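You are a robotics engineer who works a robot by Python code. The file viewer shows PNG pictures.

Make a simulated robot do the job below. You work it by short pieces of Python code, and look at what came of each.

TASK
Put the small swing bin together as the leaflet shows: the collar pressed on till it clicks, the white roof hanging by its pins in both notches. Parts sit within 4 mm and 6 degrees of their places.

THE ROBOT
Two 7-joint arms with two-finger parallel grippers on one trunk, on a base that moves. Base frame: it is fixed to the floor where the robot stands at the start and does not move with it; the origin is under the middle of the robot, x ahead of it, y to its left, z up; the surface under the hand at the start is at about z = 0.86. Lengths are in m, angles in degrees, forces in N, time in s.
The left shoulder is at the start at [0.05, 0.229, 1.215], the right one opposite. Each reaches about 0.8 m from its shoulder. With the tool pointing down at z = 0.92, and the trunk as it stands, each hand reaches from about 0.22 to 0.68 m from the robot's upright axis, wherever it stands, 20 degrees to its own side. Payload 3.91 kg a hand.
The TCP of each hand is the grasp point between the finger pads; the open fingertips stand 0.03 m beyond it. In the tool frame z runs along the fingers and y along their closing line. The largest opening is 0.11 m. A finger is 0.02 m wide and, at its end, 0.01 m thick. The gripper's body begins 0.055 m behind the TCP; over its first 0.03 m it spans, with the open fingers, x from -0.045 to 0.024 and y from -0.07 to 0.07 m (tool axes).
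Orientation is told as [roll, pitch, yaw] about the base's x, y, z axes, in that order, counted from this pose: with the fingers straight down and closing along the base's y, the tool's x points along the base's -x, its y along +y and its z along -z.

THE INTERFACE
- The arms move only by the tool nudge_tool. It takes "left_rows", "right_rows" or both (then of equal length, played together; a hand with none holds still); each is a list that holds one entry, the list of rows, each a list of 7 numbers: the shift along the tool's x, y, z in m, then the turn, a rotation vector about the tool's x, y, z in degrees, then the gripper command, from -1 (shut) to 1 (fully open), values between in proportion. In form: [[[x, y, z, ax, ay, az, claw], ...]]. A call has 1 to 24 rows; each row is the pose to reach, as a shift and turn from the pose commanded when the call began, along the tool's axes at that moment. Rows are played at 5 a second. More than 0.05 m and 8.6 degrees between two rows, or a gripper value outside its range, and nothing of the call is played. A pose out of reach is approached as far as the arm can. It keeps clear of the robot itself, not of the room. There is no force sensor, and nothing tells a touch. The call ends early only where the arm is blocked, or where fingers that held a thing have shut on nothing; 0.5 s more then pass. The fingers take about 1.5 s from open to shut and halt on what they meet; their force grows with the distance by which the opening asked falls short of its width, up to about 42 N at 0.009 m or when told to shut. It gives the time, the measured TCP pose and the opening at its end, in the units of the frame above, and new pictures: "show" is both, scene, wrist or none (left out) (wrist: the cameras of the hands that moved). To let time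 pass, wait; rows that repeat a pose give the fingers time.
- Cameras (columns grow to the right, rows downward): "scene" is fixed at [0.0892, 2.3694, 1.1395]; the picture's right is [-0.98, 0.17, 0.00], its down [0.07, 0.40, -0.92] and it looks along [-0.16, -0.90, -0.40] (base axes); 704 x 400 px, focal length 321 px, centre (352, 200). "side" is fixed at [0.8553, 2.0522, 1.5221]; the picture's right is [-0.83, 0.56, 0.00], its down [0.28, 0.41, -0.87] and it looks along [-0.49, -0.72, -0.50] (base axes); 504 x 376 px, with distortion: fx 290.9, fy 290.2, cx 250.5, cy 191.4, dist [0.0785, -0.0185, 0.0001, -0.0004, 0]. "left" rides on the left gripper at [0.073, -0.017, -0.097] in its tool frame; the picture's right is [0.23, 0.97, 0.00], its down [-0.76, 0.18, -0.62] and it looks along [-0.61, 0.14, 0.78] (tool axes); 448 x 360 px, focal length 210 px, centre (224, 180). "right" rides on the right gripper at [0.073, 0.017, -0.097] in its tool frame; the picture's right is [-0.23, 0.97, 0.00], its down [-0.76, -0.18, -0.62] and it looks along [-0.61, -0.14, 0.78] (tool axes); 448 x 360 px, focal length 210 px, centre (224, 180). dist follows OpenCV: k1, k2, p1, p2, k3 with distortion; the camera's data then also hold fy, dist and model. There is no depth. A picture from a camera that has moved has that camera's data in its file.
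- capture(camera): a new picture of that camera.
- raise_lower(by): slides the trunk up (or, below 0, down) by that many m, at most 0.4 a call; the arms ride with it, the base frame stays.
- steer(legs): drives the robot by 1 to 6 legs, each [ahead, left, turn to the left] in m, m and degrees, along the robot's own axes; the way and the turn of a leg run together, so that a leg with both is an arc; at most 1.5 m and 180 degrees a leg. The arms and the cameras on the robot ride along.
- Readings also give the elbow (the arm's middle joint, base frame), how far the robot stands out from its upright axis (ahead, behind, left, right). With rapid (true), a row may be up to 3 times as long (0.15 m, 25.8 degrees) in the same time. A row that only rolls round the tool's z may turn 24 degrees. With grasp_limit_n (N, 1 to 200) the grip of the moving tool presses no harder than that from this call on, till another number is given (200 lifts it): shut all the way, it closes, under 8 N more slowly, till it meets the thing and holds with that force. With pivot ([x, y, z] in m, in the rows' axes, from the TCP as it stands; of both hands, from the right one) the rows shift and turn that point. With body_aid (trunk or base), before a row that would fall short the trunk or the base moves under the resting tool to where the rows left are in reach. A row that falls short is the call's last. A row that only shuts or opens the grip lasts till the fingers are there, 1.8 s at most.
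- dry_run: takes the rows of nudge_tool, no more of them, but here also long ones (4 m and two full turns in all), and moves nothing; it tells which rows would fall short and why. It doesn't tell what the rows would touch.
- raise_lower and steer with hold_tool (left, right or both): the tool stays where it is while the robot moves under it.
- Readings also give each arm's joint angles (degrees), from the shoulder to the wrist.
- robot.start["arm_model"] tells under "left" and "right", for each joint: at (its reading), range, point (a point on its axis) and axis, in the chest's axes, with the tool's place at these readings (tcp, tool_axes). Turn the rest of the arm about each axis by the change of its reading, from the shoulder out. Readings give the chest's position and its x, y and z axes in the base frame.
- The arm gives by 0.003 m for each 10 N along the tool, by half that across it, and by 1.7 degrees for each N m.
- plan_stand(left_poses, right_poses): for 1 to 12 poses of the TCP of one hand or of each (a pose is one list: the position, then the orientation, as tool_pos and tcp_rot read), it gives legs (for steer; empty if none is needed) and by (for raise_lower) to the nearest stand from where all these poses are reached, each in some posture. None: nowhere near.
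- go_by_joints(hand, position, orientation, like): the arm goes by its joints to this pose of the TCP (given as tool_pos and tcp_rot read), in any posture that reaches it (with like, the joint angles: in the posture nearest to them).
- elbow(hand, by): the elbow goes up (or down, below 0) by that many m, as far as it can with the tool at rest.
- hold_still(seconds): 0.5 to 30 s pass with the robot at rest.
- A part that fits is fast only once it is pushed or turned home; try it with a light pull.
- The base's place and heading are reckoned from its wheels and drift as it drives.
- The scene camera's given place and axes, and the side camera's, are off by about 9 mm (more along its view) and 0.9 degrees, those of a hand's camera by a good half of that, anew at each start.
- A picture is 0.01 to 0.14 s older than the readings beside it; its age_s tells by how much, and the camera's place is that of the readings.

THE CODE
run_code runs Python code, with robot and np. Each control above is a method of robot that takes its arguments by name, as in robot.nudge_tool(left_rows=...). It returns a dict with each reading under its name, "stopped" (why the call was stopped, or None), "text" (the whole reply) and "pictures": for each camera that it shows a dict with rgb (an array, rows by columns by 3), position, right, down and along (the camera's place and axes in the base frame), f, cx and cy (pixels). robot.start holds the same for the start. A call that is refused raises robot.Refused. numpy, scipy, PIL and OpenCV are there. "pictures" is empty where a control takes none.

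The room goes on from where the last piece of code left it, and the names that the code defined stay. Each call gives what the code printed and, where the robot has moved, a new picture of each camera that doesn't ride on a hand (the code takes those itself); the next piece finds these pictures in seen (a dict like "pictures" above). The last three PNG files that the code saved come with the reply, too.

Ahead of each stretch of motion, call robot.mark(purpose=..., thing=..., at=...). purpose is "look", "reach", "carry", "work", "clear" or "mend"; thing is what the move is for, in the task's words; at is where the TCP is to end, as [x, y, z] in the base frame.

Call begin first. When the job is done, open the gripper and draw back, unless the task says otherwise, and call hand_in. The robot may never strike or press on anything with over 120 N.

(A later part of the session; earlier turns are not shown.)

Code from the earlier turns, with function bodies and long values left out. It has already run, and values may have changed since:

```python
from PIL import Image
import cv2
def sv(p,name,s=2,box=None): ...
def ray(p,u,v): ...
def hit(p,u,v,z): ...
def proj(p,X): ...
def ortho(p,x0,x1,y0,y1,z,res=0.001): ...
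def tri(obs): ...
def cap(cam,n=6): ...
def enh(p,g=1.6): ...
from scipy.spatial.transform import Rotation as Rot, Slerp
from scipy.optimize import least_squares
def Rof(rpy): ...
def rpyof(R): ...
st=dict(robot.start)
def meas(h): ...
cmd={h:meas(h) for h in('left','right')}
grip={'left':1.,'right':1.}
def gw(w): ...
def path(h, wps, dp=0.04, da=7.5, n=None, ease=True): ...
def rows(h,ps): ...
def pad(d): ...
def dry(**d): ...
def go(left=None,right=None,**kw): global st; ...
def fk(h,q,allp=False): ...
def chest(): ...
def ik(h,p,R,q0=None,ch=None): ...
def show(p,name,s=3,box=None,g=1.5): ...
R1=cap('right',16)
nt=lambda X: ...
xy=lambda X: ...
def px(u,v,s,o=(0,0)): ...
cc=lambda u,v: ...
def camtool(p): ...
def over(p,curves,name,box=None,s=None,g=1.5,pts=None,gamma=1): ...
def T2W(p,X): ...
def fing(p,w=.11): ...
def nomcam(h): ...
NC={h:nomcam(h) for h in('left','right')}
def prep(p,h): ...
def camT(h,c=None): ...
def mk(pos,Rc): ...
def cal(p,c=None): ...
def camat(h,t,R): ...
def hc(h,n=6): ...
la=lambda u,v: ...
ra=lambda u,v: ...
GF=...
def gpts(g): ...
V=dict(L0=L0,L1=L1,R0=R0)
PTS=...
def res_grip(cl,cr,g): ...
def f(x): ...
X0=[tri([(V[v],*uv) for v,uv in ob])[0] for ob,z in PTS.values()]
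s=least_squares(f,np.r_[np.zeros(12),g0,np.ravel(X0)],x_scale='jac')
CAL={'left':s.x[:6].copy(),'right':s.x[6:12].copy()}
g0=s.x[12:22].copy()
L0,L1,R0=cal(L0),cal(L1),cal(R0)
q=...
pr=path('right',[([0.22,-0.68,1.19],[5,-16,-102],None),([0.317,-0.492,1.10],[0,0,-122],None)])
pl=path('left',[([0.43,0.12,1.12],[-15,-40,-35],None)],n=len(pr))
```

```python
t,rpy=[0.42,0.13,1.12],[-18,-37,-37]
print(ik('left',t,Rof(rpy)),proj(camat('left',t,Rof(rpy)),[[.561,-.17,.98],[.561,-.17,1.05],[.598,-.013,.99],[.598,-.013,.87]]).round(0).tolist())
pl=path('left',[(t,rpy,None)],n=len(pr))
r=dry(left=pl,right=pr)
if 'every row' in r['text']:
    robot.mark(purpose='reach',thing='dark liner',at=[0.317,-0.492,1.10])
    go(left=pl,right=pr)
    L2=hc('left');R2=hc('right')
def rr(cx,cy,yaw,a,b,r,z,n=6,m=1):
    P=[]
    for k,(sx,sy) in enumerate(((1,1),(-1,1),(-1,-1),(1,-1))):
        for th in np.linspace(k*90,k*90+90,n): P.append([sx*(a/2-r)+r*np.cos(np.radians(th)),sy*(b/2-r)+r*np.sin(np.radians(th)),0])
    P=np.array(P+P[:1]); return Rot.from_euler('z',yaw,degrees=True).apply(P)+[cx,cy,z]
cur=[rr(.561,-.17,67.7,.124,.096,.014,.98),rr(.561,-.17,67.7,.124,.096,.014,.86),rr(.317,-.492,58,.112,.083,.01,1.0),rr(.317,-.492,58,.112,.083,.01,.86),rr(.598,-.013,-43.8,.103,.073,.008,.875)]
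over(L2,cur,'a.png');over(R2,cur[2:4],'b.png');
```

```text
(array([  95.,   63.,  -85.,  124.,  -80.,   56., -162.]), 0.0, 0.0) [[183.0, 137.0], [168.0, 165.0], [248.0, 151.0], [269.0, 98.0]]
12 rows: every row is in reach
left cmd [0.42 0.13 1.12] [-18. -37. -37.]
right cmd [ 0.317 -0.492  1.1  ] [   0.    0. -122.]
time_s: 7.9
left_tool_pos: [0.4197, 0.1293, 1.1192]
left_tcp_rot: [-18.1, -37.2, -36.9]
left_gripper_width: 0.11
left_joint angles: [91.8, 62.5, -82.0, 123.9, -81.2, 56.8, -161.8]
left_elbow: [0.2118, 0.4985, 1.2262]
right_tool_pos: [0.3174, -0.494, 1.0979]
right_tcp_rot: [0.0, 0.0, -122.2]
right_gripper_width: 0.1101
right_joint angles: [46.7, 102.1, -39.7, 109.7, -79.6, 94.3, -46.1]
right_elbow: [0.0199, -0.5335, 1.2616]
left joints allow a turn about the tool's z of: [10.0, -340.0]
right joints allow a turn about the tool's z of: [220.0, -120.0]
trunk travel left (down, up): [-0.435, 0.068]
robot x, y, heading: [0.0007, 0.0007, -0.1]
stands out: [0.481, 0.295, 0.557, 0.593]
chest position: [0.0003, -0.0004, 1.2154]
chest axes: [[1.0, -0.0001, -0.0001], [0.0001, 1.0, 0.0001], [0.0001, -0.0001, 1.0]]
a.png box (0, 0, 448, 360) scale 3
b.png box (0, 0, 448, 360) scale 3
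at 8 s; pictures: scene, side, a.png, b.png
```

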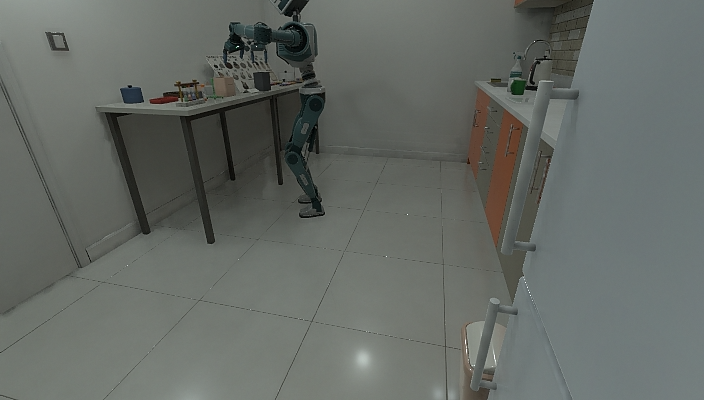

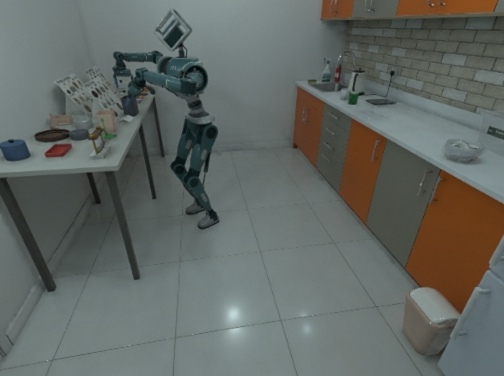

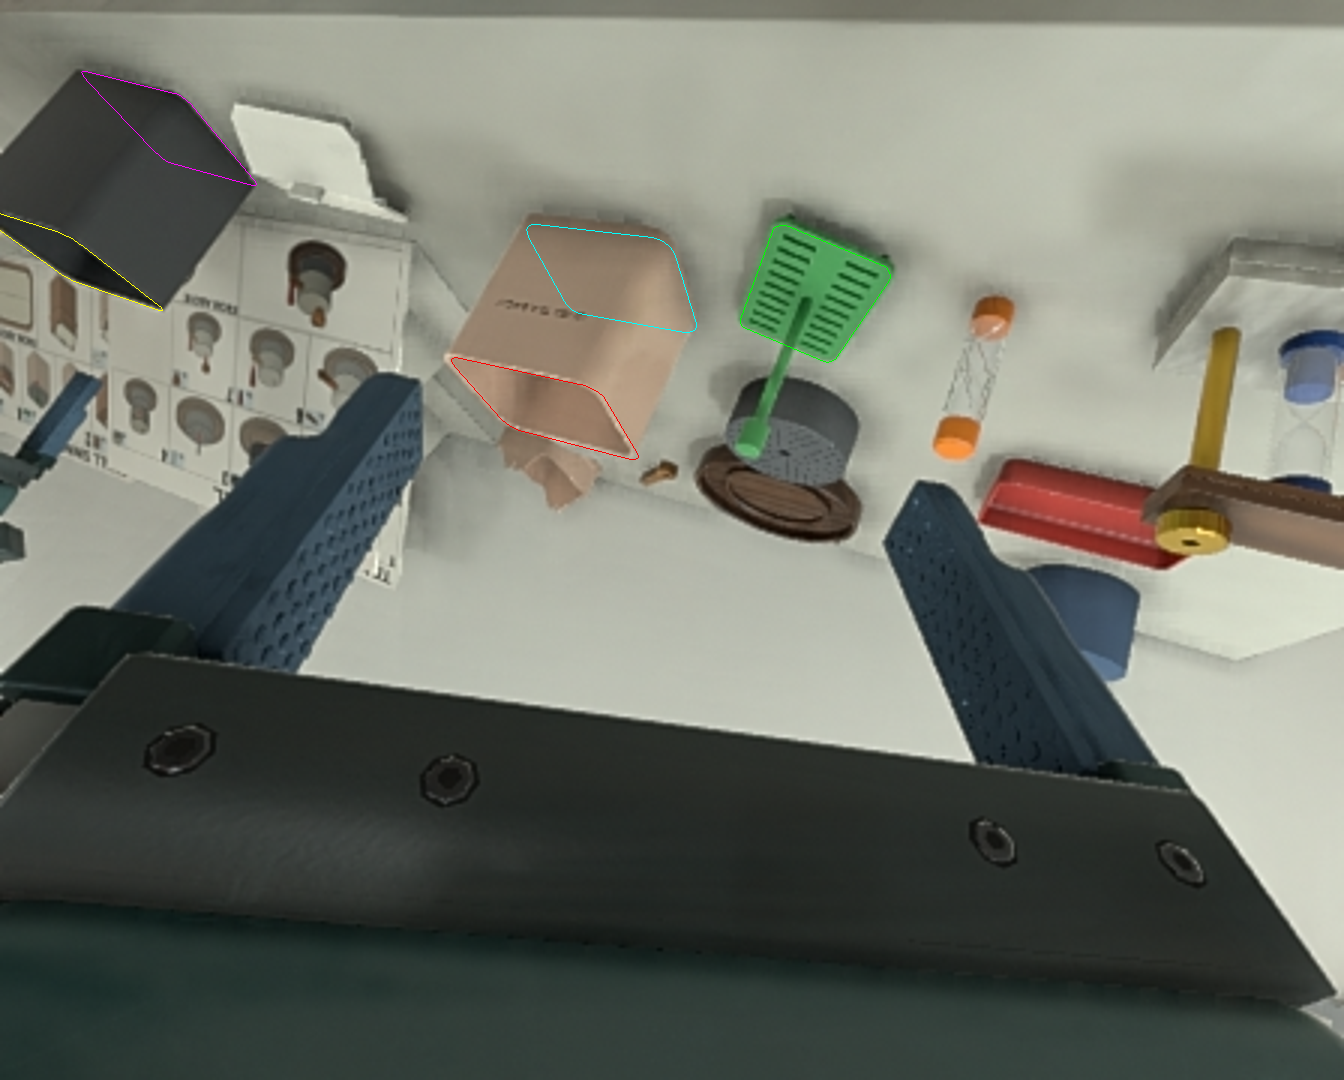

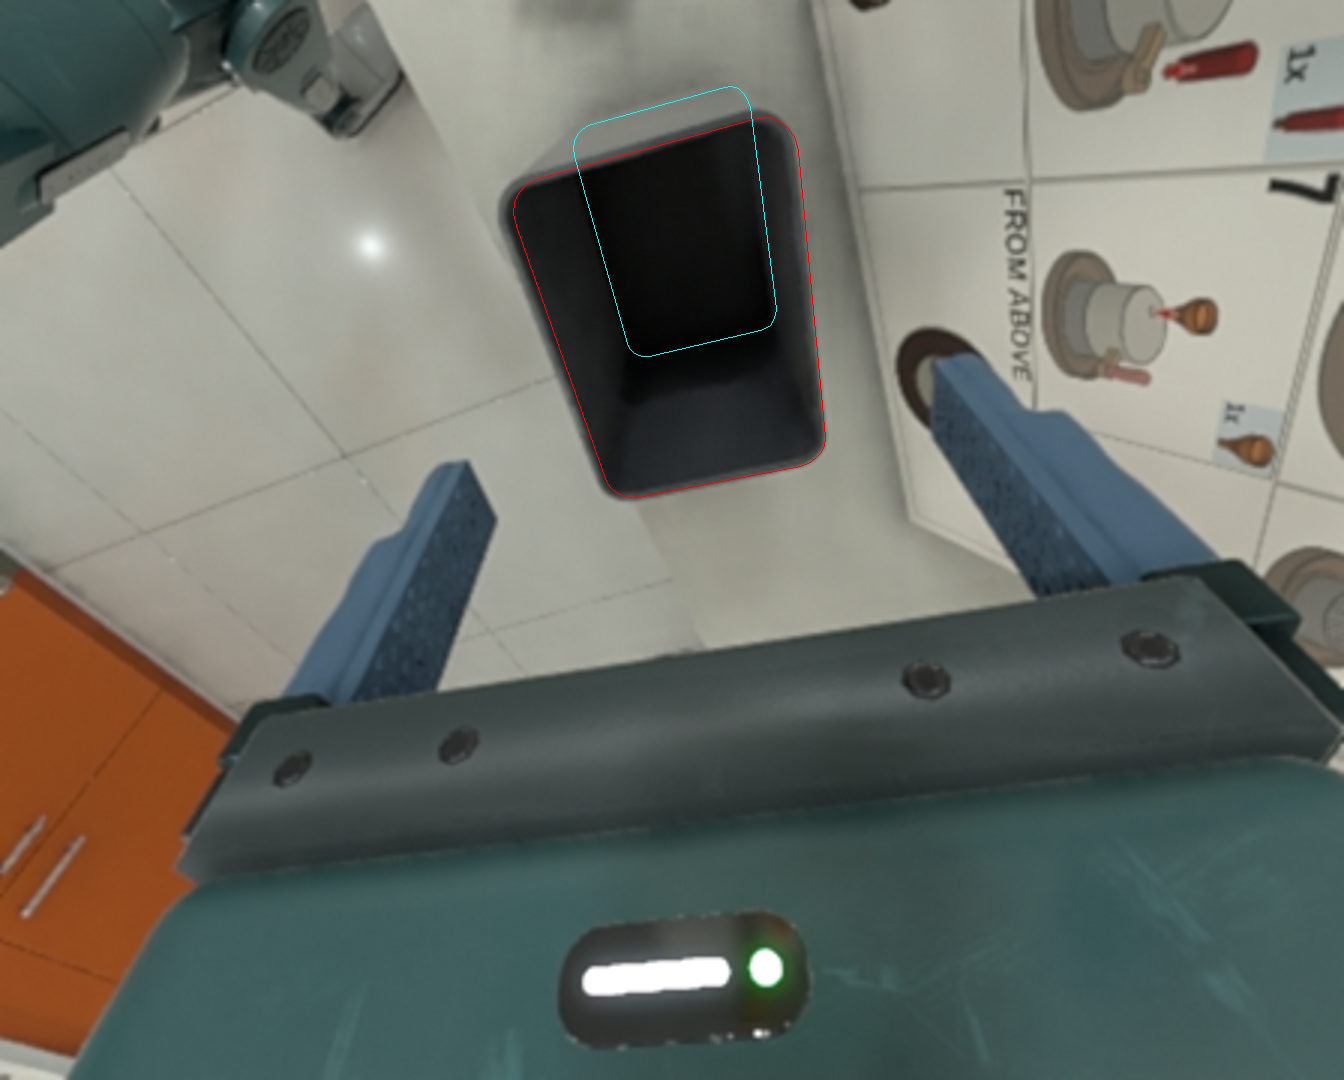

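```python
from scipy.spatial import ConvexHull
from scipy.ndimage import map_coordinates
def samp(p,uv):
    uv=np.asarray(uv); return np.stack([map_coordinates(np.asarray(p['rgb'],float)[...,k],[uv[...,1]-.5,uv[...,0]-.5],order=1,mode='nearest') for k in range(3)],-1)
def hull(p,P):
    q=proj(p,P); return q[ConvexHull(q).vertices]
def hdist(H,q):
    e=np.roll(H,-1,0)-H; n=np.c_[e[:,1],-e[:,0]]/np.maximum(np.linalg.norm(e,axis=1),1e-9)[:,None]
    return (q@n.T-(H*n).sum(1)).max(1)
GM={'left':np.array([(0,660),(70,605),(115,605),(280,432),(320,428),(375,370),(422,375),(422,460),(300,668),(975,757),(882,540),(918,478),(955,485),(1035,570),(1160,765),(1344,980),(1344,1080),(0,1080)])/3,
 'right':np.array([(60,1080),(215,750),(280,695),(370,538),(435,460),(470,458),(498,520),(440,690),(1032,595),(930,425),(932,355),(975,350),(1070,410),(1220,555),(1275,560),(1344,660),(1344,1080)])/3}
def sil(p,P,isobj,w=4,step=2,ex=(),gm=True,mc=14):
    H=hull(p,P); Hc=np.r_[H,H[:1]]; L=np.r_[0,np.cumsum(np.linalg.norm(np.diff(Hc,axis=0),axis=1))]; out=[]
    at=lambda s:np.array([np.interp(s%L[-1],L,Hc[:,k]) for k in(0,1)])
    for s in np.arange(0,L[-1],step):
        q=at(s); e=at(s+1)-at(s-1); n=np.array([e[1],-e[0]])/np.linalg.norm(e)
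        if not(4<q[0]<444 and 4<q[1]<356): continue
        if gm and cv2.pointPolygonTest(GM[p['hand']].astype(np.float32),(float(q[0]),float(q[1])),True)>-5: continue
        if any(b[0]<q[0]<b[2] and b[1]<q[1]<b[3] for b in ex): continue
        ts=np.arange(-w,w+.01,.25); c=samp(p,q+ts[:,None]*n); ci,co=c[:3].mean(0),c[-3:].mean(0)
        if not isobj(ci) or isobj(co) or np.linalg.norm(co-ci)<mc: continue
        u=(c-ci)@(co-ci)/np.dot(co-ci,co-ci); g=np.convolve(np.gradient(u),np.ones(5)/5,'same'); k=g.argmax()
        if k<4 or k>len(ts)-5: continue
        ww=np.clip(g[k-4:k+5],0,None); out.append(q+n*(ts[k-4:k+5]@ww)/ww.sum())
    return np.array(out).reshape(-1,2)
pink=lambda c:(c[0]-c[1])/(c[1]+1)>0.085
dark=lambda c:c.mean()<62 and abs(c[0]-c[2])<14
green=lambda c:c[1]>1.25*c[0] and c[1]>1.15*c[2]
def prism(m,z0): return np.r_[rr(*m[:6],z0+m[6]),rr(*m[:6],z0)]
V.update(L0=L0,L1=L1,R0=R0,L2=L2,R2=R2)
M=dict(bin=np.array([.560,-.17,67.7,.125,.097,.014,.12]),lin=np.array([.316,-.491,58,.114,.086,.01,.14])); ZT=.859
PTS['hole'][0].append(('L2',px(784,453,3))); PTS['knob'][0].append(('L2',px(747,448,3))); PTS['leafBL'][0].append(('L2',px(412,240,3))); del PTS['gr']
PTS['sand']=([('L0',px(595,512,2.5)),('L2',px(954,445,3))],None); PTS['nut']=([('L0',px(718,578,2.5)),('L2',px(1190,543,3))],None)
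USE=[('bin','L0',pink,[(90,190,170,240)]),('bin','L1',pink,[]),('bin','L2',pink,[(160,140,205,175)]),('bin','R0',pink,[]),('lin','R0',dark,[(78,140,118,172),(160,150,175,180)]),('lin','R2',dark,[(165,0,255,62)]),('lin','L1',dark,[(15,88,45,115)]),('lin','L2',dark,[])]
DV={v:np.zeros(6) for v in V}
def view(v,c=None,d=None):
    d=DV.get(v,np.zeros(6)) if d is None else d; p=dict(V[v]); t,R=p['pose']; p['pose']=(t+d[:3]/1000,Rot.from_rotvec(d[3:],degrees=True).as_matrix()@R); return cal(p,c)
sc=np.array([1e3,1e3,1,1e3,1e3,1e3,1e3])
def BA(w=4):
    global g0,ZT,E
    E=[sil(view(v),prism(M[o],ZT),fn,w=w,ex=ex) for o,v,fn,ex in USE]; vs=list(V)
    def un(x): return {'left':x[:6],'right':x[6:12]},x[12:22],dict(bin=x[22:29]/sc,lin=x[29:36]/sc),x[36]/1e3,dict(zip(vs,x[37:37+6*len(vs)].reshape(-1,6))),x[37+6*len(vs):].reshape(-1,3)/1e3
    def f(x,pr=False):
        c,g,m,zt,dv,X=un(x); W={v:view(v,c[V[v]['hand']],dv[v]) for v in vs}
        r=[res_grip(c['left'],c['right'],g)]+[np.r_[d[:3]/.5,d[3:]/.08] for d in dv.values()]
        for (k,(ob,z)),P in zip(PTS.items(),X):
            for v,uv in ob: r.append((proj(W[v],P)[0]-uv)/.7)
            if pr: print(k,P,np.round(r[-len(ob):],1).tolist())
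            if z is not None: r.append([(P[2]-z)/.002])
        for (o,v,_,_),e in zip(USE,E):
            if len(e):
                r.append(hdist(hull(W[v],prism(m[o],zt)),e)/.9)
                if pr: print(o,v,len(e),r[-1].mean().round(2),r[-1].std().round(2))
        return np.concatenate(r)
    X0=[tri([(view(v),*uv) for v,uv in ob])[0] for ob,z in PTS.values()]
    x0=np.r_[CAL['left'],CAL['right'],g0,M['bin']*sc,M['lin']*sc,ZT*1e3,np.ravel([DV.get(v,np.zeros(6)) for v in vs]),np.ravel(X0)*1e3]
    s=least_squares(f,x0,loss='soft_l1',x_scale='jac',max_nfev=25)
    c,g0,m,ZT,dv,X=un(s.x); CAL.update(c);M.update(m);DV.update(dv); return f,s
BA(5); f,s=BA(3.5); f(s.x,True); print(CAL,g0,M,ZT,DV,sep='\n')
def ims(lst,name,cols=2):
    w=max(i.width for i in lst);h=max(i.height for i in lst); o=Image.new('RGB',(w*cols,h*((len(lst)+cols-1)//cols)))
    for k,i in enumerate(lst): o.paste(i,(k%cols*w,k//cols*h))
    o.save(name)
def cbox(p,P,r):
    c=proj(p,P).mean(0).round().astype(int); return (int(c[0]-r),int(c[1]-r),int(c[0]+r),int(c[1]+r))
out=[over(view(v),[rr(*M[o][:6],ZT+M[o][6]),rr(*M[o][:6],ZT)],'/tmp/t.jpg',cbox(view(v),prism(M[o],ZT),80),4,pts=e) for (o,v,_,_),e in zip(USE,E)]
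ims(out[:4],'a.png');ims(out[4:],'b.png')
```

```text
hole [ 0.7399 -0.0942  0.9007] [[-0.4, 0.3], [0.4, -0.1], [-0.2, -0.3]]
knob [ 0.5974 -0.0144  0.9852] [[-0.9, 0.5], [0.3, -0.3], [-0.1, -0.3]]
pin [ 0.4295 -0.2798  0.8874] [[-0.0, 0.9], [-0.7, -0.7], [-0.2, 0.4]]
leafBL [ 0.4749 -0.3416  0.8619] [[-0.0, 0.5], [-1.0, -1.7], [-0.2, 0.4], [0.9, 0.3]]
tile [0.3874 0.4276 0.0001] [[-0.0, 0.6], [-0.3, -0.6]]
sand [0.638  0.0871 0.9559] [[0.0, 0.1], [-0.0, -0.1]]
nut [0.6517 0.1916 0.9952] [[0.1, 0.2], [-0.0, -0.1]]
bin L0 76 -0.36 1.4
bin L1 115 -0.16 1.0
bin L2 89 0.15 0.62
bin R0 29 0.83 1.59
lin R0 81 -0.19 0.55
lin R2 152 -0.05 0.6
lin L1 56 -0.04 0.41
lin L2 105 0.06 0.47
{'left': array([ 1.3377, -0.4008,  5.6314, -0.13  ,  0.0896,  0.4616]), 'right': array([ 4.5449, -5.5704, -5.7293, -0.0798, -0.1824, -0.1638])}
[  9.3508  30.0595  55.4378  23.664   24.826   45.256  -63.0412  21.4994
  55.4967 -53.3166]
{'bin': array([ 0.5525, -0.1631, 66.7834,  0.1229,  0.088 ,  0.0116,  0.1229]), 'lin': array([ 0.3171, -0.4905, 58.7795,  0.1141,  0.086 ,  0.0113,  0.1374])}
0.8616625718256531
{'L0': array([-0.4753, -0.0192, -0.0607,  0.0281,  0.01  , -0.0655]), 'L1': array([-0.4826,  0.2679, -0.1289,  0.1101,  0.0362,  0.0019]), 'R0': array([ 0.0263,  0.2382,  0.8356,  0.0546, -0.0393, -0.035 ]), 'L2': array([ 0.2451, -0.2309,  0.1515, -0.0438, -0.0416, -0.0024]), 'R2': array([ 0.98  , -0.2484, -0.648 , -0.0087, -0.0243,  0.0033])}
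/tmp/t.jpg box (31, 57, 191, 217) scale 4
/tmp/t.jpg box (152, -24, 312, 136) scale 4
/tmp/t.jpg box (114, 32, 274, 192) scale 4
/tmp/t.jpg box (239, 105, 399, 265) scale 4
/tmp/t.jpg box (61, 44, 221, 204) scale 4
/tmp/t.jpg box (144, 9, 304, 169) scale 4
/tmp/t.jpg box (-82, -25, 78, 135) scale 4
/tmp/t.jpg box (-41, -16, 119, 144) scale 4
at 8 s; pictures: a.png, b.png
```

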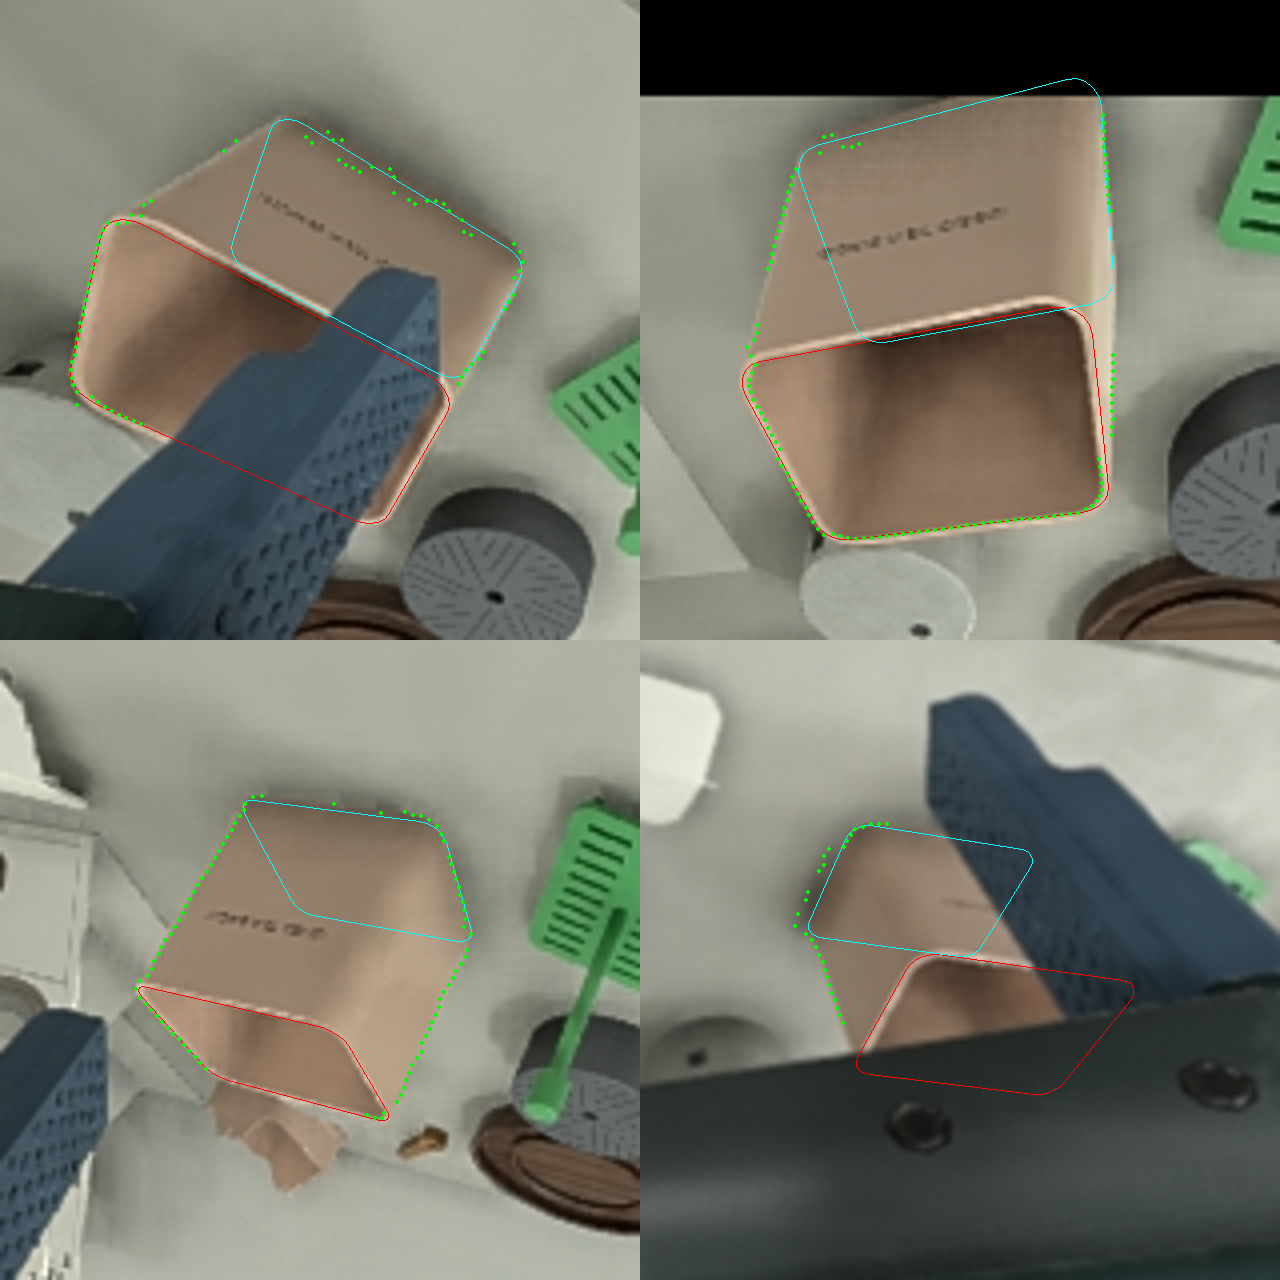

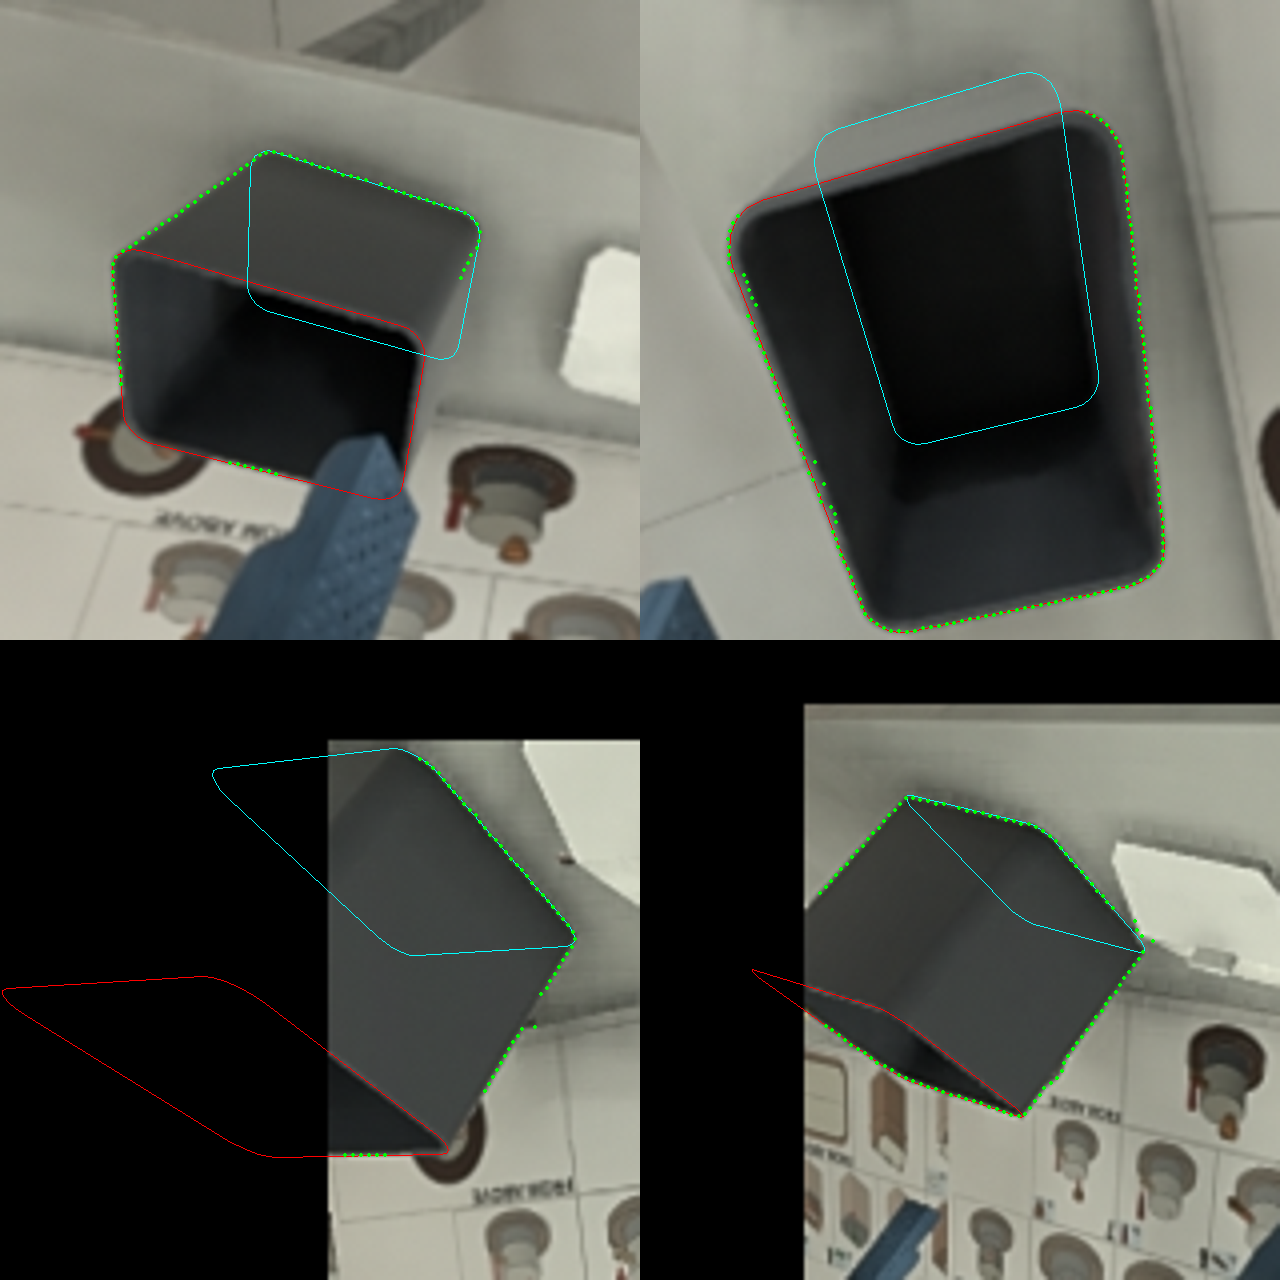

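```python
from scipy.ndimage import gaussian_filter1d
def ridge(p,P,w=3,step=2,ex=(),gm=True,th=1.2):
    H=hull(p,P); Hc=np.r_[H,H[:1]]; L=np.r_[0,np.cumsum(np.linalg.norm(np.diff(Hc,axis=0),axis=1))]; out=[]
    at=lambda s:np.array([np.interp(s%L[-1],L,Hc[:,k]) for k in(0,1)])
    for s in np.arange(0,L[-1],step):
        q=at(s); e=at(s+1)-at(s-1); n=np.array([e[1],-e[0]])/np.linalg.norm(e)
        if not(4<q[0]<444 and 4<q[1]<356): continue
        if gm and cv2.pointPolygonTest(GM[p['hand']].astype(np.float32),(float(q[0]),float(q[1])),True)>-5: continue
        if any(b[0]<q[0]<b[2] and b[1]<q[1]<b[3] for b in ex): continue
        ts=np.arange(-w,w+.01,.125); tg=np.array([-n[1],n[0]])
        c=gaussian_filter1d(np.mean([samp(p,q+a*tg+ts[:,None]*n)[:,0] for a in(-1,0,1)],0),4,mode='nearest'); k=c.argmax()
        if 5<k<len(ts)-6 and c[k]-max(c[:k].min(),c[k:].min())>6: out.append(q+n*ts[k])
    return np.array(out).reshape(-1,2)
def rimc(m,z0): return rr(m[0],m[1],m[2],m[3]-.003,m[4]-.003,m[5]-.0015,z0+m[6])
def shape(k,m,z0): return rimc(m,z0) if k=='rim' else prism(m,z0)
USE=[('bin','L0','rim',[]),('bin','L1','rim',[]),('bin','L2','rim',[]),('bin','R0','rim',[]),('bin','L1',pink,[(0,60,448,200),(188,0,448,200)]),('bin','L2',pink,[(140,116,205,175),(140,150,230,175),(170,60,225,80)])]+USE[4:]
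def BA(w=4):
    global g0,ZT,E
    E=[ridge(view(v),rimc(M[o],ZT),w=w,ex=ex) if fn=='rim' else sil(view(v),prism(M[o],ZT),fn,w=w,ex=ex) for o,v,fn,ex in USE]; vs=list(V)
    def un(x): return {'left':x[:6],'right':x[6:12]},x[12:22],dict(bin=x[22:29]/sc,lin=x[29:36]/sc),x[36]/1e3,dict(zip(vs,x[37:37+6*len(vs)].reshape(-1,6))),x[37+6*len(vs):].reshape(-1,3)/1e3
    def f(x,pr=False):
        c,g,m,zt,dv,X=un(x); W={v:view(v,c[V[v]['hand']],dv[v]) for v in vs}
        r=[res_grip(c['left'],c['right'],g)]+[np.r_[d[:3]/.4,d[3:]/.06] for d in dv.values()]
        for (k,(ob,z)),P in zip(PTS.items(),X):
            for v,uv in ob: r.append((proj(W[v],P)[0]-uv)/.7)
            if pr: print(k,P,np.round(r[-len(ob):],1).tolist())
            if z is not None: r.append([(P[2]-z)/.002])
        for (o,v,k,_),e in zip(USE,E):
            if len(e):
                r.append(hdist(hull(W[v],shape(k,m[o],zt)),e)/1.)
                if pr: print(o,v,len(e),r[-1].mean().round(2),r[-1].std().round(2))
        return np.concatenate(r)
    X0=[tri([(view(v),*uv) for v,uv in ob])[0] for ob,z in PTS.values()]
    x0=np.r_[CAL['left'],CAL['right'],g0,M['bin']*sc,M['lin']*sc,ZT*1e3,np.ravel([DV.get(v,np.zeros(6)) for v in vs]),np.ravel(X0)*1e3]
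    s=least_squares(f,x0,loss='soft_l1',x_scale='jac',max_nfev=25)
    c,g0,m,ZT,dv,X=un(s.x); CAL.update(c);M.update(m);DV.update(dv); return f,s
M['bin'][3:5]=[.125,.096]
BA(4.5); f,s=BA(3.5); f(s.x,True); print(CAL,g0,M,ZT,DV,sep='\n')
out=[over(view(v),[rr(*M[o][:6],ZT+M[o][6]),rr(*M[o][:6],ZT)],'/tmp/t.jpg',cbox(view(v),prism(M[o],ZT),80),4,pts=e) for (o,v,_,_),e in zip(USE[:4],E)]
ims(out[:4],'a.png')
```

```text
hole [ 0.7412 -0.0948  0.9006] [[-0.3, -0.0], [0.4, 0.1], [-0.2, -0.2]]
knob [ 0.5978 -0.0144  0.9855] [[-0.5, 0.2], [0.3, -0.1], [-0.1, -0.2]]
pin [ 0.4294 -0.2805  0.8881] [[0.2, 0.3], [-0.7, -0.4], [-0.3, 0.8]]
leafBL [ 0.4751 -0.3425  0.8627] [[-0.1, 1.0], [-0.8, -1.4], [-0.1, -0.0], [1.2, 0.6]]
tile [0.3873 0.426  0.0001] [[0.1, 0.3], [-0.2, -0.3]]
sand [0.6395 0.0871 0.9554] [[-0.0, -0.1], [0.0, 0.1]]
nut [0.6534 0.1924 0.9946] [[0.0, 0.0], [-0.0, -0.0]]
bin L0 70 -0.04 0.19
bin L1 117 0.07 0.18
bin L2 50 0.01 0.24
bin R0 21 0.08 0.11
bin L1 10 0.02 0.61
bin L2 56 -0.19 0.33
lin R0 79 -0.16 0.44
lin R2 152 -0.05 0.54
lin L1 55 0.02 0.36
lin L2 101 0.08 0.35
{'left': array([ 1.743 , -0.4298,  4.5485, -0.0918,  0.0385,  0.4594]), 'right': array([ 4.8949, -5.4719, -6.889 , -0.0457, -0.1665, -0.1417])}
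[  9.3893  29.5556  55.7025  23.8634  24.91    45.4066 -64.0618  21.6696
  55.6982 -54.2942]
{'bin': array([ 0.5529, -0.1631, 67.4973,  0.124 ,  0.0968,  0.017 ,  0.1209]), 'lin': array([ 0.3165, -0.49  , 58.7511,  0.1144,  0.0861,  0.0115,  0.1369])}
0.8637302592937671
{'L0': array([-0.1817, -0.1771, -0.0716, -0.0028,  0.0056, -0.0353]), 'L1': array([-0.1423,  0.257 , -0.2184,  0.0514,  0.0254, -0.0249]), 'R0': array([ 0.0833,  0.1308,  0.1443,  0.0157, -0.0105, -0.0184]), 'L2': array([ 0.0322, -0.0249,  0.2454, -0.0651, -0.0044,  0.0285]), 'R2': array([ 0.2098, -0.1664, -0.0877, -0.0068, -0.0085,  0.0009])}
/tmp/t.jpg box (32, 57, 192, 217) scale 4
/tmp/t.jpg box (152, -24, 312, 136) scale 4
/tmp/t.jpg box (114, 33, 274, 193) scale 4
/tmp/t.jpg box (239, 105, 399, 265) scale 4
at 8 s; pictures: a.png
```

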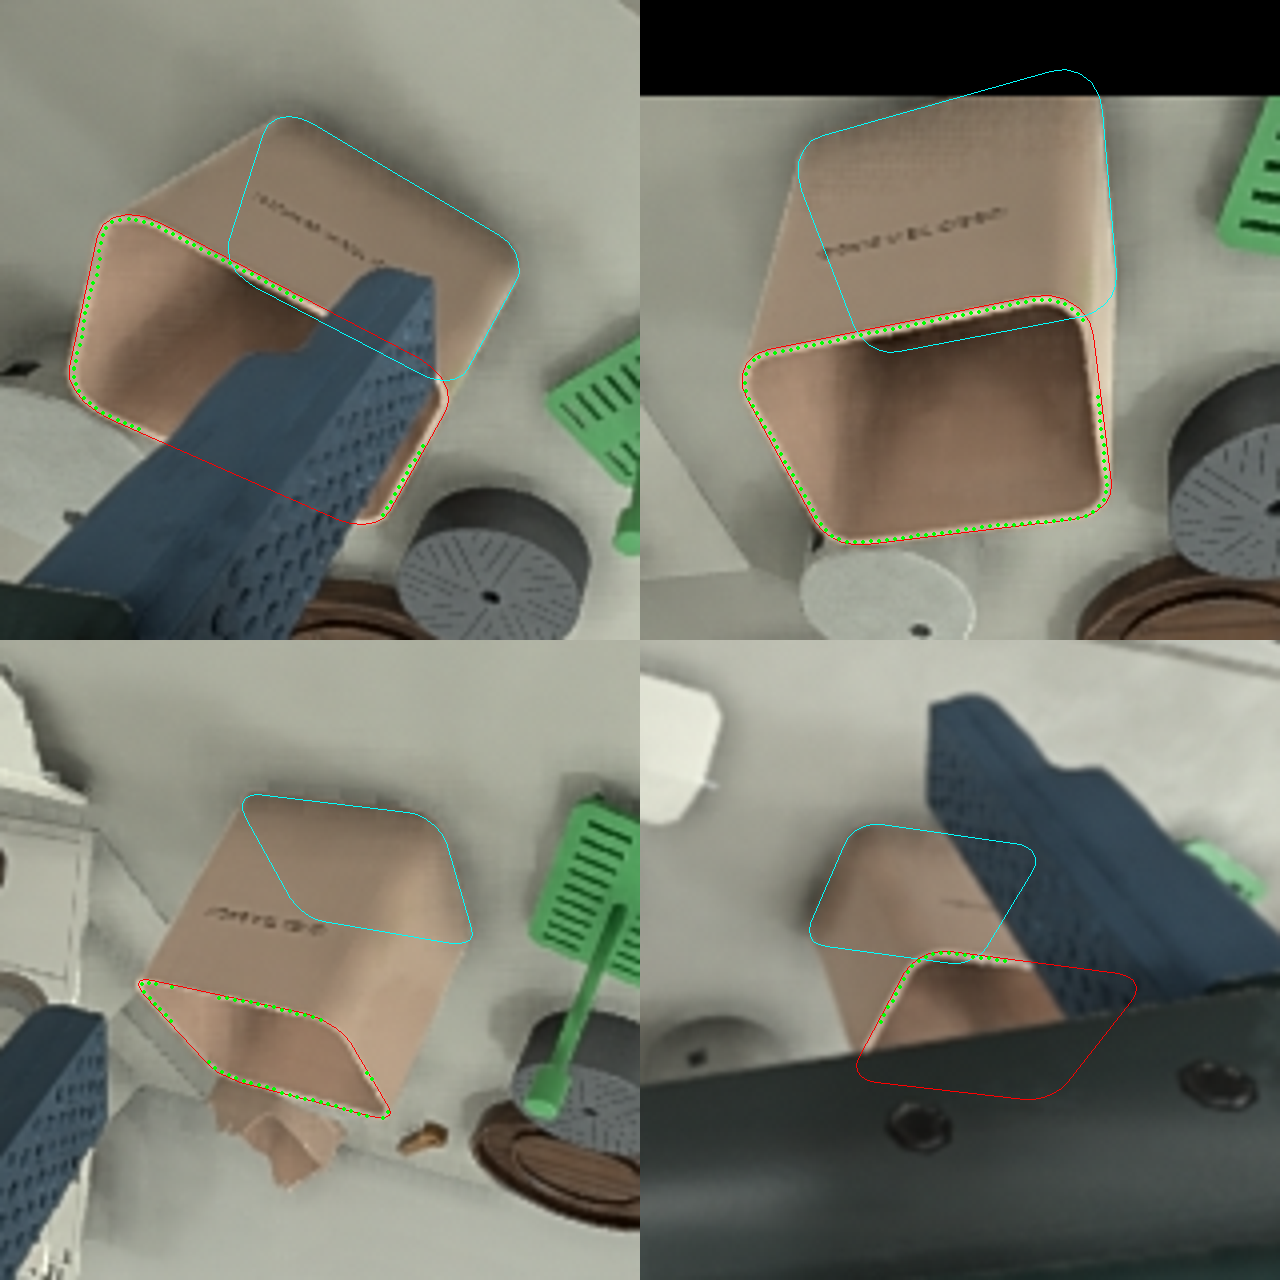

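```python
def sync(h):
    p=prep(cap(h,1),h); cmd[h]=(p['pose'][0].copy(),p['pose'][1].copy()); print(h,'is at',cmd[h][0],rpyof(cmd[h][1]))
def go(left=None,right=None,**kw):
    global st
    d=pad({h:v for h,v in dict(left=left,right=right).items() if v})
    r=robot.nudge_tool(**{h+'_rows':rows(h,v) for h,v in d.items()},**kw); st=r
    for h,v in d.items():
        grip[h]=v[-1][2]; cmd[h]=(v[-1][0],v[-1][1]) if not r['stopped'] else meas(h)
        print(h,'cmd',cmd[h][0],rpyof(cmd[h][1]),'read',r[h+'_tool_pos'],r[h+'_tcp_rot'],'w',r[h+'_gripper_width'],'q',r[h+'_joint angles'],'el',r[h+'_elbow'])
    print('t',r['time_s'],'chest',r['chest position'])
    if r['stopped'] or not r['text'].startswith('time_s'): print(r['stopped'],r['text'])
    return r
sync('right')
tg=[0.3165,-0.490,1.0145]; yw=58.75-180
robot.mark(purpose='reach',thing='dark liner',at=tg)
pr=path('right',[(tg,[0,0,yw],None)],dp=.022); pr.append((pr[-1][0],pr[-1][1],-1.))
go(right=pr,grasp_limit_n=22)
R3=hc('right');L3=hc('left');print(R3['pose'][0],rpyof(R3['pose'][1]))
def lc(m,z0): return [rr(*m[:6],z0+m[6]),rr(*m[:6],z0)]
over(R3,lc(M['lin'],ZT),'a.png');over(L3,lc(M['lin'],ZT),'b.png',(0,0,160,140),6);
```

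```text
right is at [ 0.3187 -0.4921  1.0985] [  -0.0661    0.1281 -122.2218]
right cmd [ 0.3165 -0.49    1.0145] [   0.      0.   -121.25] read [0.3158, -0.4898, 1.0149] [-0.1, 0.0, -121.2] w 0.0875 q [41.5, 103.0, -51.2, 112.5, -84.3, 78.1, -46.4] el [0.0232, -0.5368, 1.2649]
t 10.5 chest [0.0002, -0.0004, 1.2154]
[ 0.3148 -0.4909  1.0132] [  -0.0406    0.0554 -121.261 ]
a.png box (0, 0, 448, 360) scale 3
b.png box (0, 0, 160, 140) scale 6
at 11 s; pictures: scene, side, a.png, b.png
```

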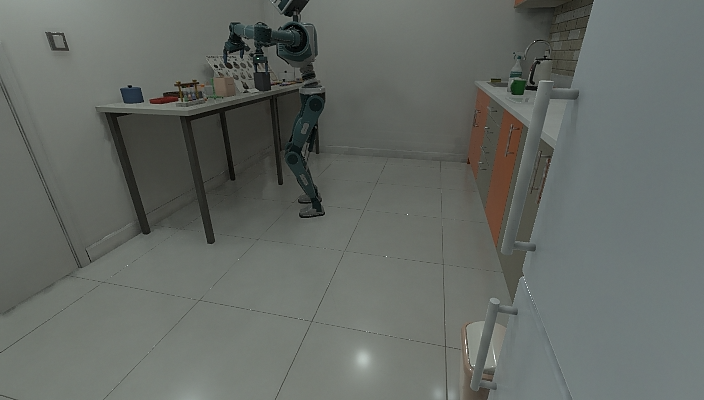

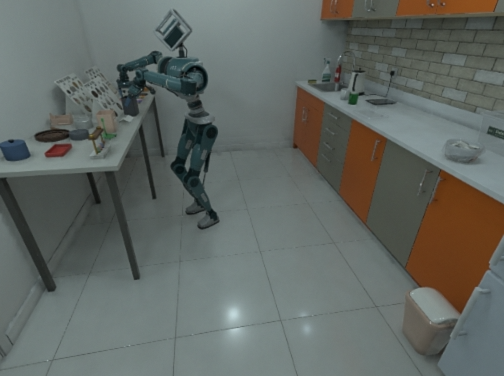

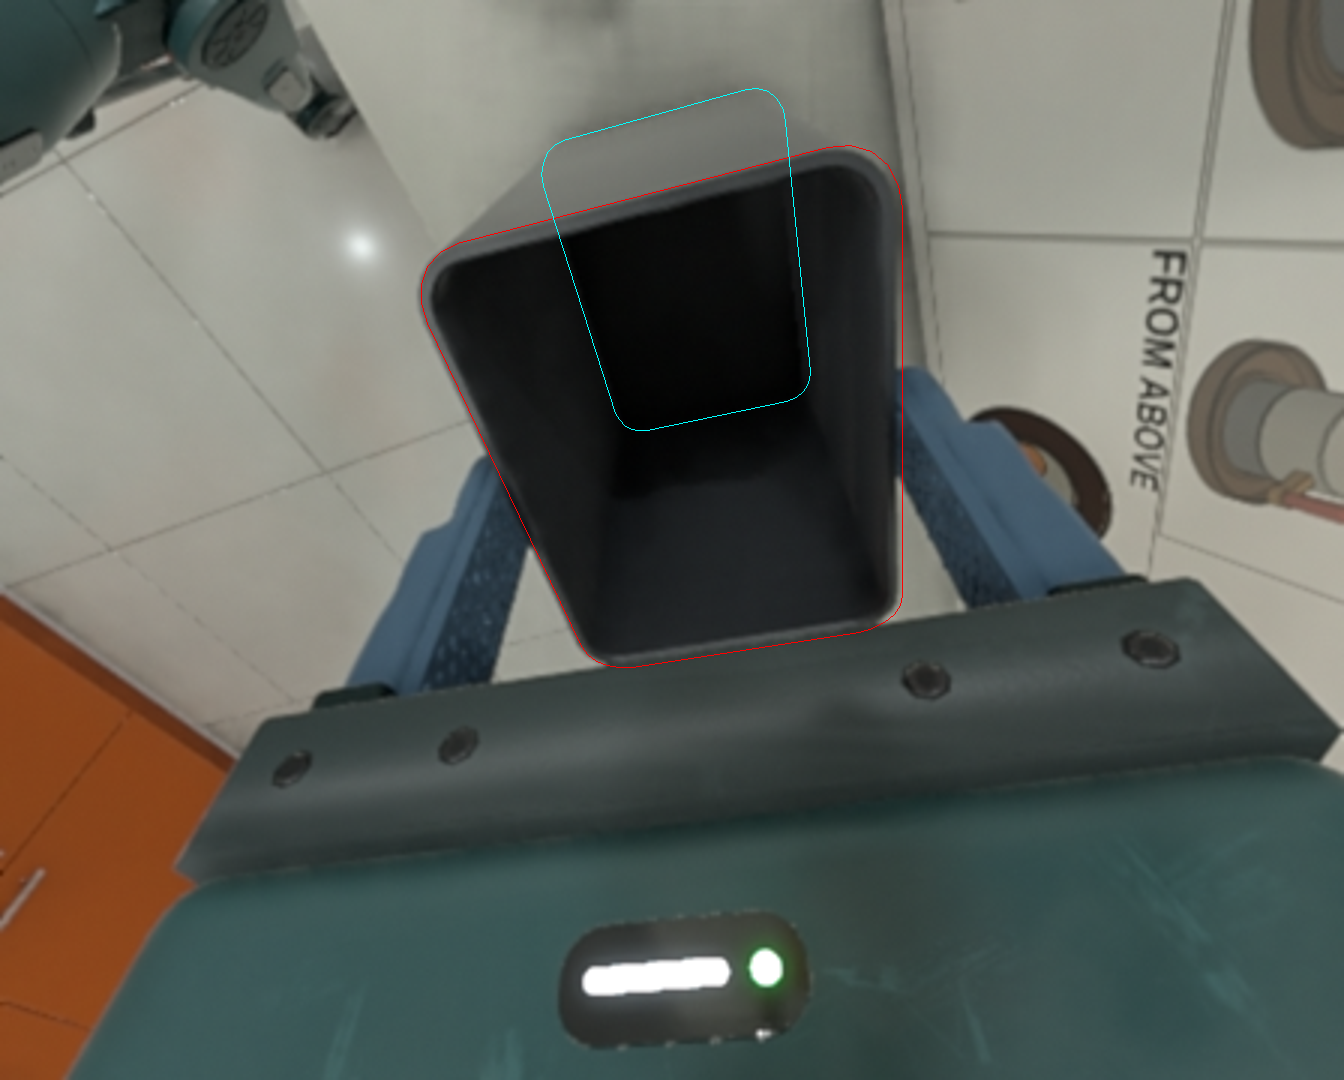

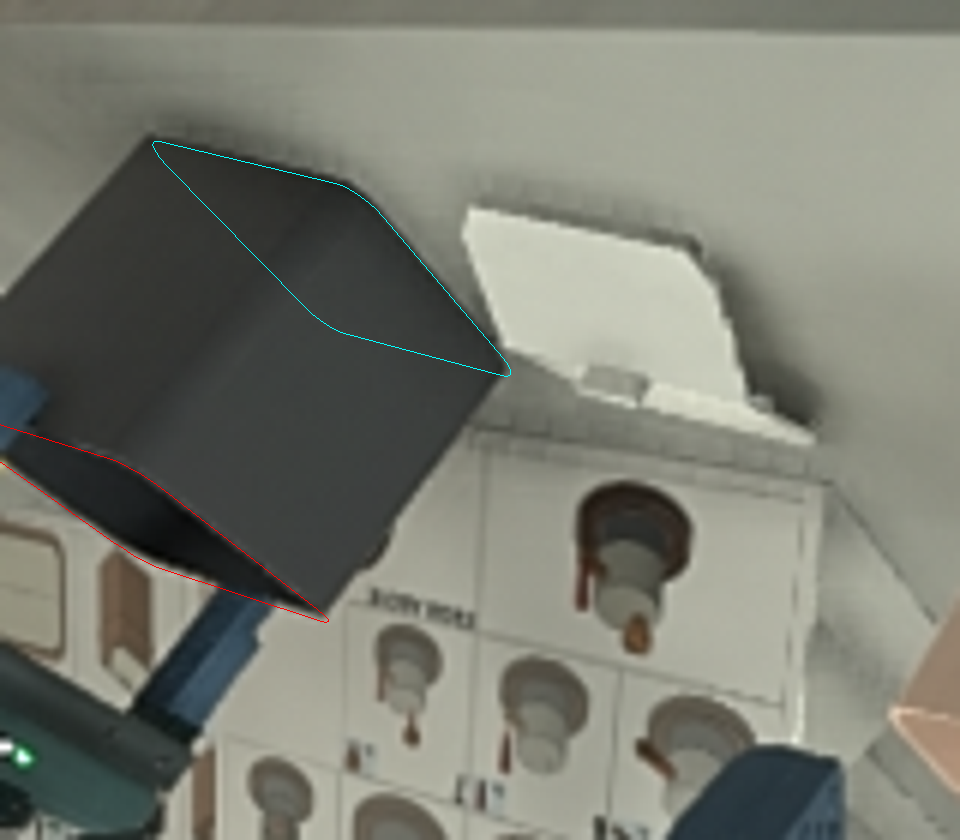

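```python
print(L2['pose'][0],rpyof(L2['pose'][1]),L3['pose'][0],rpyof(L3['pose'][1]),st['left_tool_pos'],st['left_tcp_rot'])
cmd['right']=(cmd['right'][0]+[-.0009,-.00065,-.0004],cmd['right'][1])
def bez(h,ctrl,r1=None,g1=None,n=12,t0=0,t1=1,ease=.5):
    # smooth Bezier way from the commanded pose; turn between t0 and t1
    from math import comb
    P=np.array([cmd[h][0]]+list(ctrl),float);k=len(P)-1;R0_=cmd[h][1];R1_=R0_ if r1 is None else (np.array(r1) if np.ndim(r1)==2 else Rof(r1))
    u=np.linspace(0,1,400);B=sum(comb(k,i)*((1-u)**(k-i)*u**i)[:,None]*P[i] for i in range(k+1))
    L=np.r_[0,np.cumsum(np.linalg.norm(np.diff(B,axis=0),axis=1))];L/=L[-1];rv=Rot.from_matrix(R0_.T@R1_).as_rotvec();out=[]
    for t in np.linspace(0,1,n+1)[1:]:
        s=(1-ease)*t+ease*(3*t*t-2*t**3); w=np.clip((t-t0)/(t1-t0),0,1)
        out.append((np.array([np.interp(s,L,B[:,j]) for j in range(3)]),R0_@Rot.from_rotvec(rv*w).as_matrix(),grip[h] if g1 is None else grip[h]+(g1-grip[h])*w))
    return out
tg=[0.5529,-0.1631,1.147]
pr=bez('right',[[.315,-.49,1.15],[.34,-.44,1.16],[.49,-.23,1.165],tg],[0,0,-112.5],n=15,t0=.15)
print(np.array([nt(p[0]) for p in pr]))
r=dry(right=pr)
if 'every row' in r['text']:
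    robot.mark(purpose='carry',thing='dark liner',at=tg)
    go(right=pr)
    R4=hc('right');L4=hc('left');print(R4['pose'][0],rpyof(R4['pose'][1]),L4['pose'][0],rpyof(L4['pose'][1]))
    m=M['lin'].copy();m[:3]=M['bin'][:3]
    over(R4,lc(m,tg[2]-.150)+lc(M['bin'],ZT),'a.png');over(L4,lc(m,tg[2]-.150)+lc(M['bin'],ZT),'b.png',(100,60,270,230),6);
```

```text
[0.4205 0.129  1.1191] [-18.0951 -36.9892 -36.9775] [0.4201 0.1291 1.1193] [-18.0535 -37.0008 -36.9761] [0.4193, 0.1294, 1.1194] [-17.9, -37.1, -37.0]
[[ 0.4878 -0.3193  1.0335]
 [ 0.4879 -0.3164  1.0584]
 [ 0.4887 -0.3077  1.0869]
 [ 0.4913 -0.2877  1.1137]
 [ 0.4961 -0.2568  1.1328]
 [ 0.5025 -0.2201  1.1443]
 [ 0.5099 -0.181   1.1511]
 [ 0.5178 -0.1413  1.1548]
 [ 0.5261 -0.1019  1.1566]
 [ 0.5345 -0.0638  1.1571]
 [ 0.5429 -0.0279  1.1564]
 [ 0.551   0.0049  1.1549]
 [ 0.5586  0.0337  1.1528]
 [ 0.5655  0.0576  1.1501]
 [ 0.5714  0.0759  1.147 ]]
15 rows: every row is in reach
right cmd [ 0.5529 -0.1631  1.147 ] [   0.     0.  -112.5] read [0.5514, -0.1601, 1.1484] [0.3, -0.3, -112.4] w 0.0875 q [101.4, 27.0, -85.8, 70.9, -83.6, 102.3, -22.6] el [0.3283, -0.3517, 1.2686]
t 14.1 chest [0.0003, -0.0003, 1.2158]
[ 0.5511 -0.1605  1.1481] [   0.1756   -0.2775 -112.3869] [0.4203 0.1291 1.1192] [-18.033  -37.0029 -36.9943]
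a.png box (0, 0, 448, 360) scale 3
b.png box (100, 60, 270, 230) scale 6
at 14 s; pictures: scene, side, a.png, b.png
```

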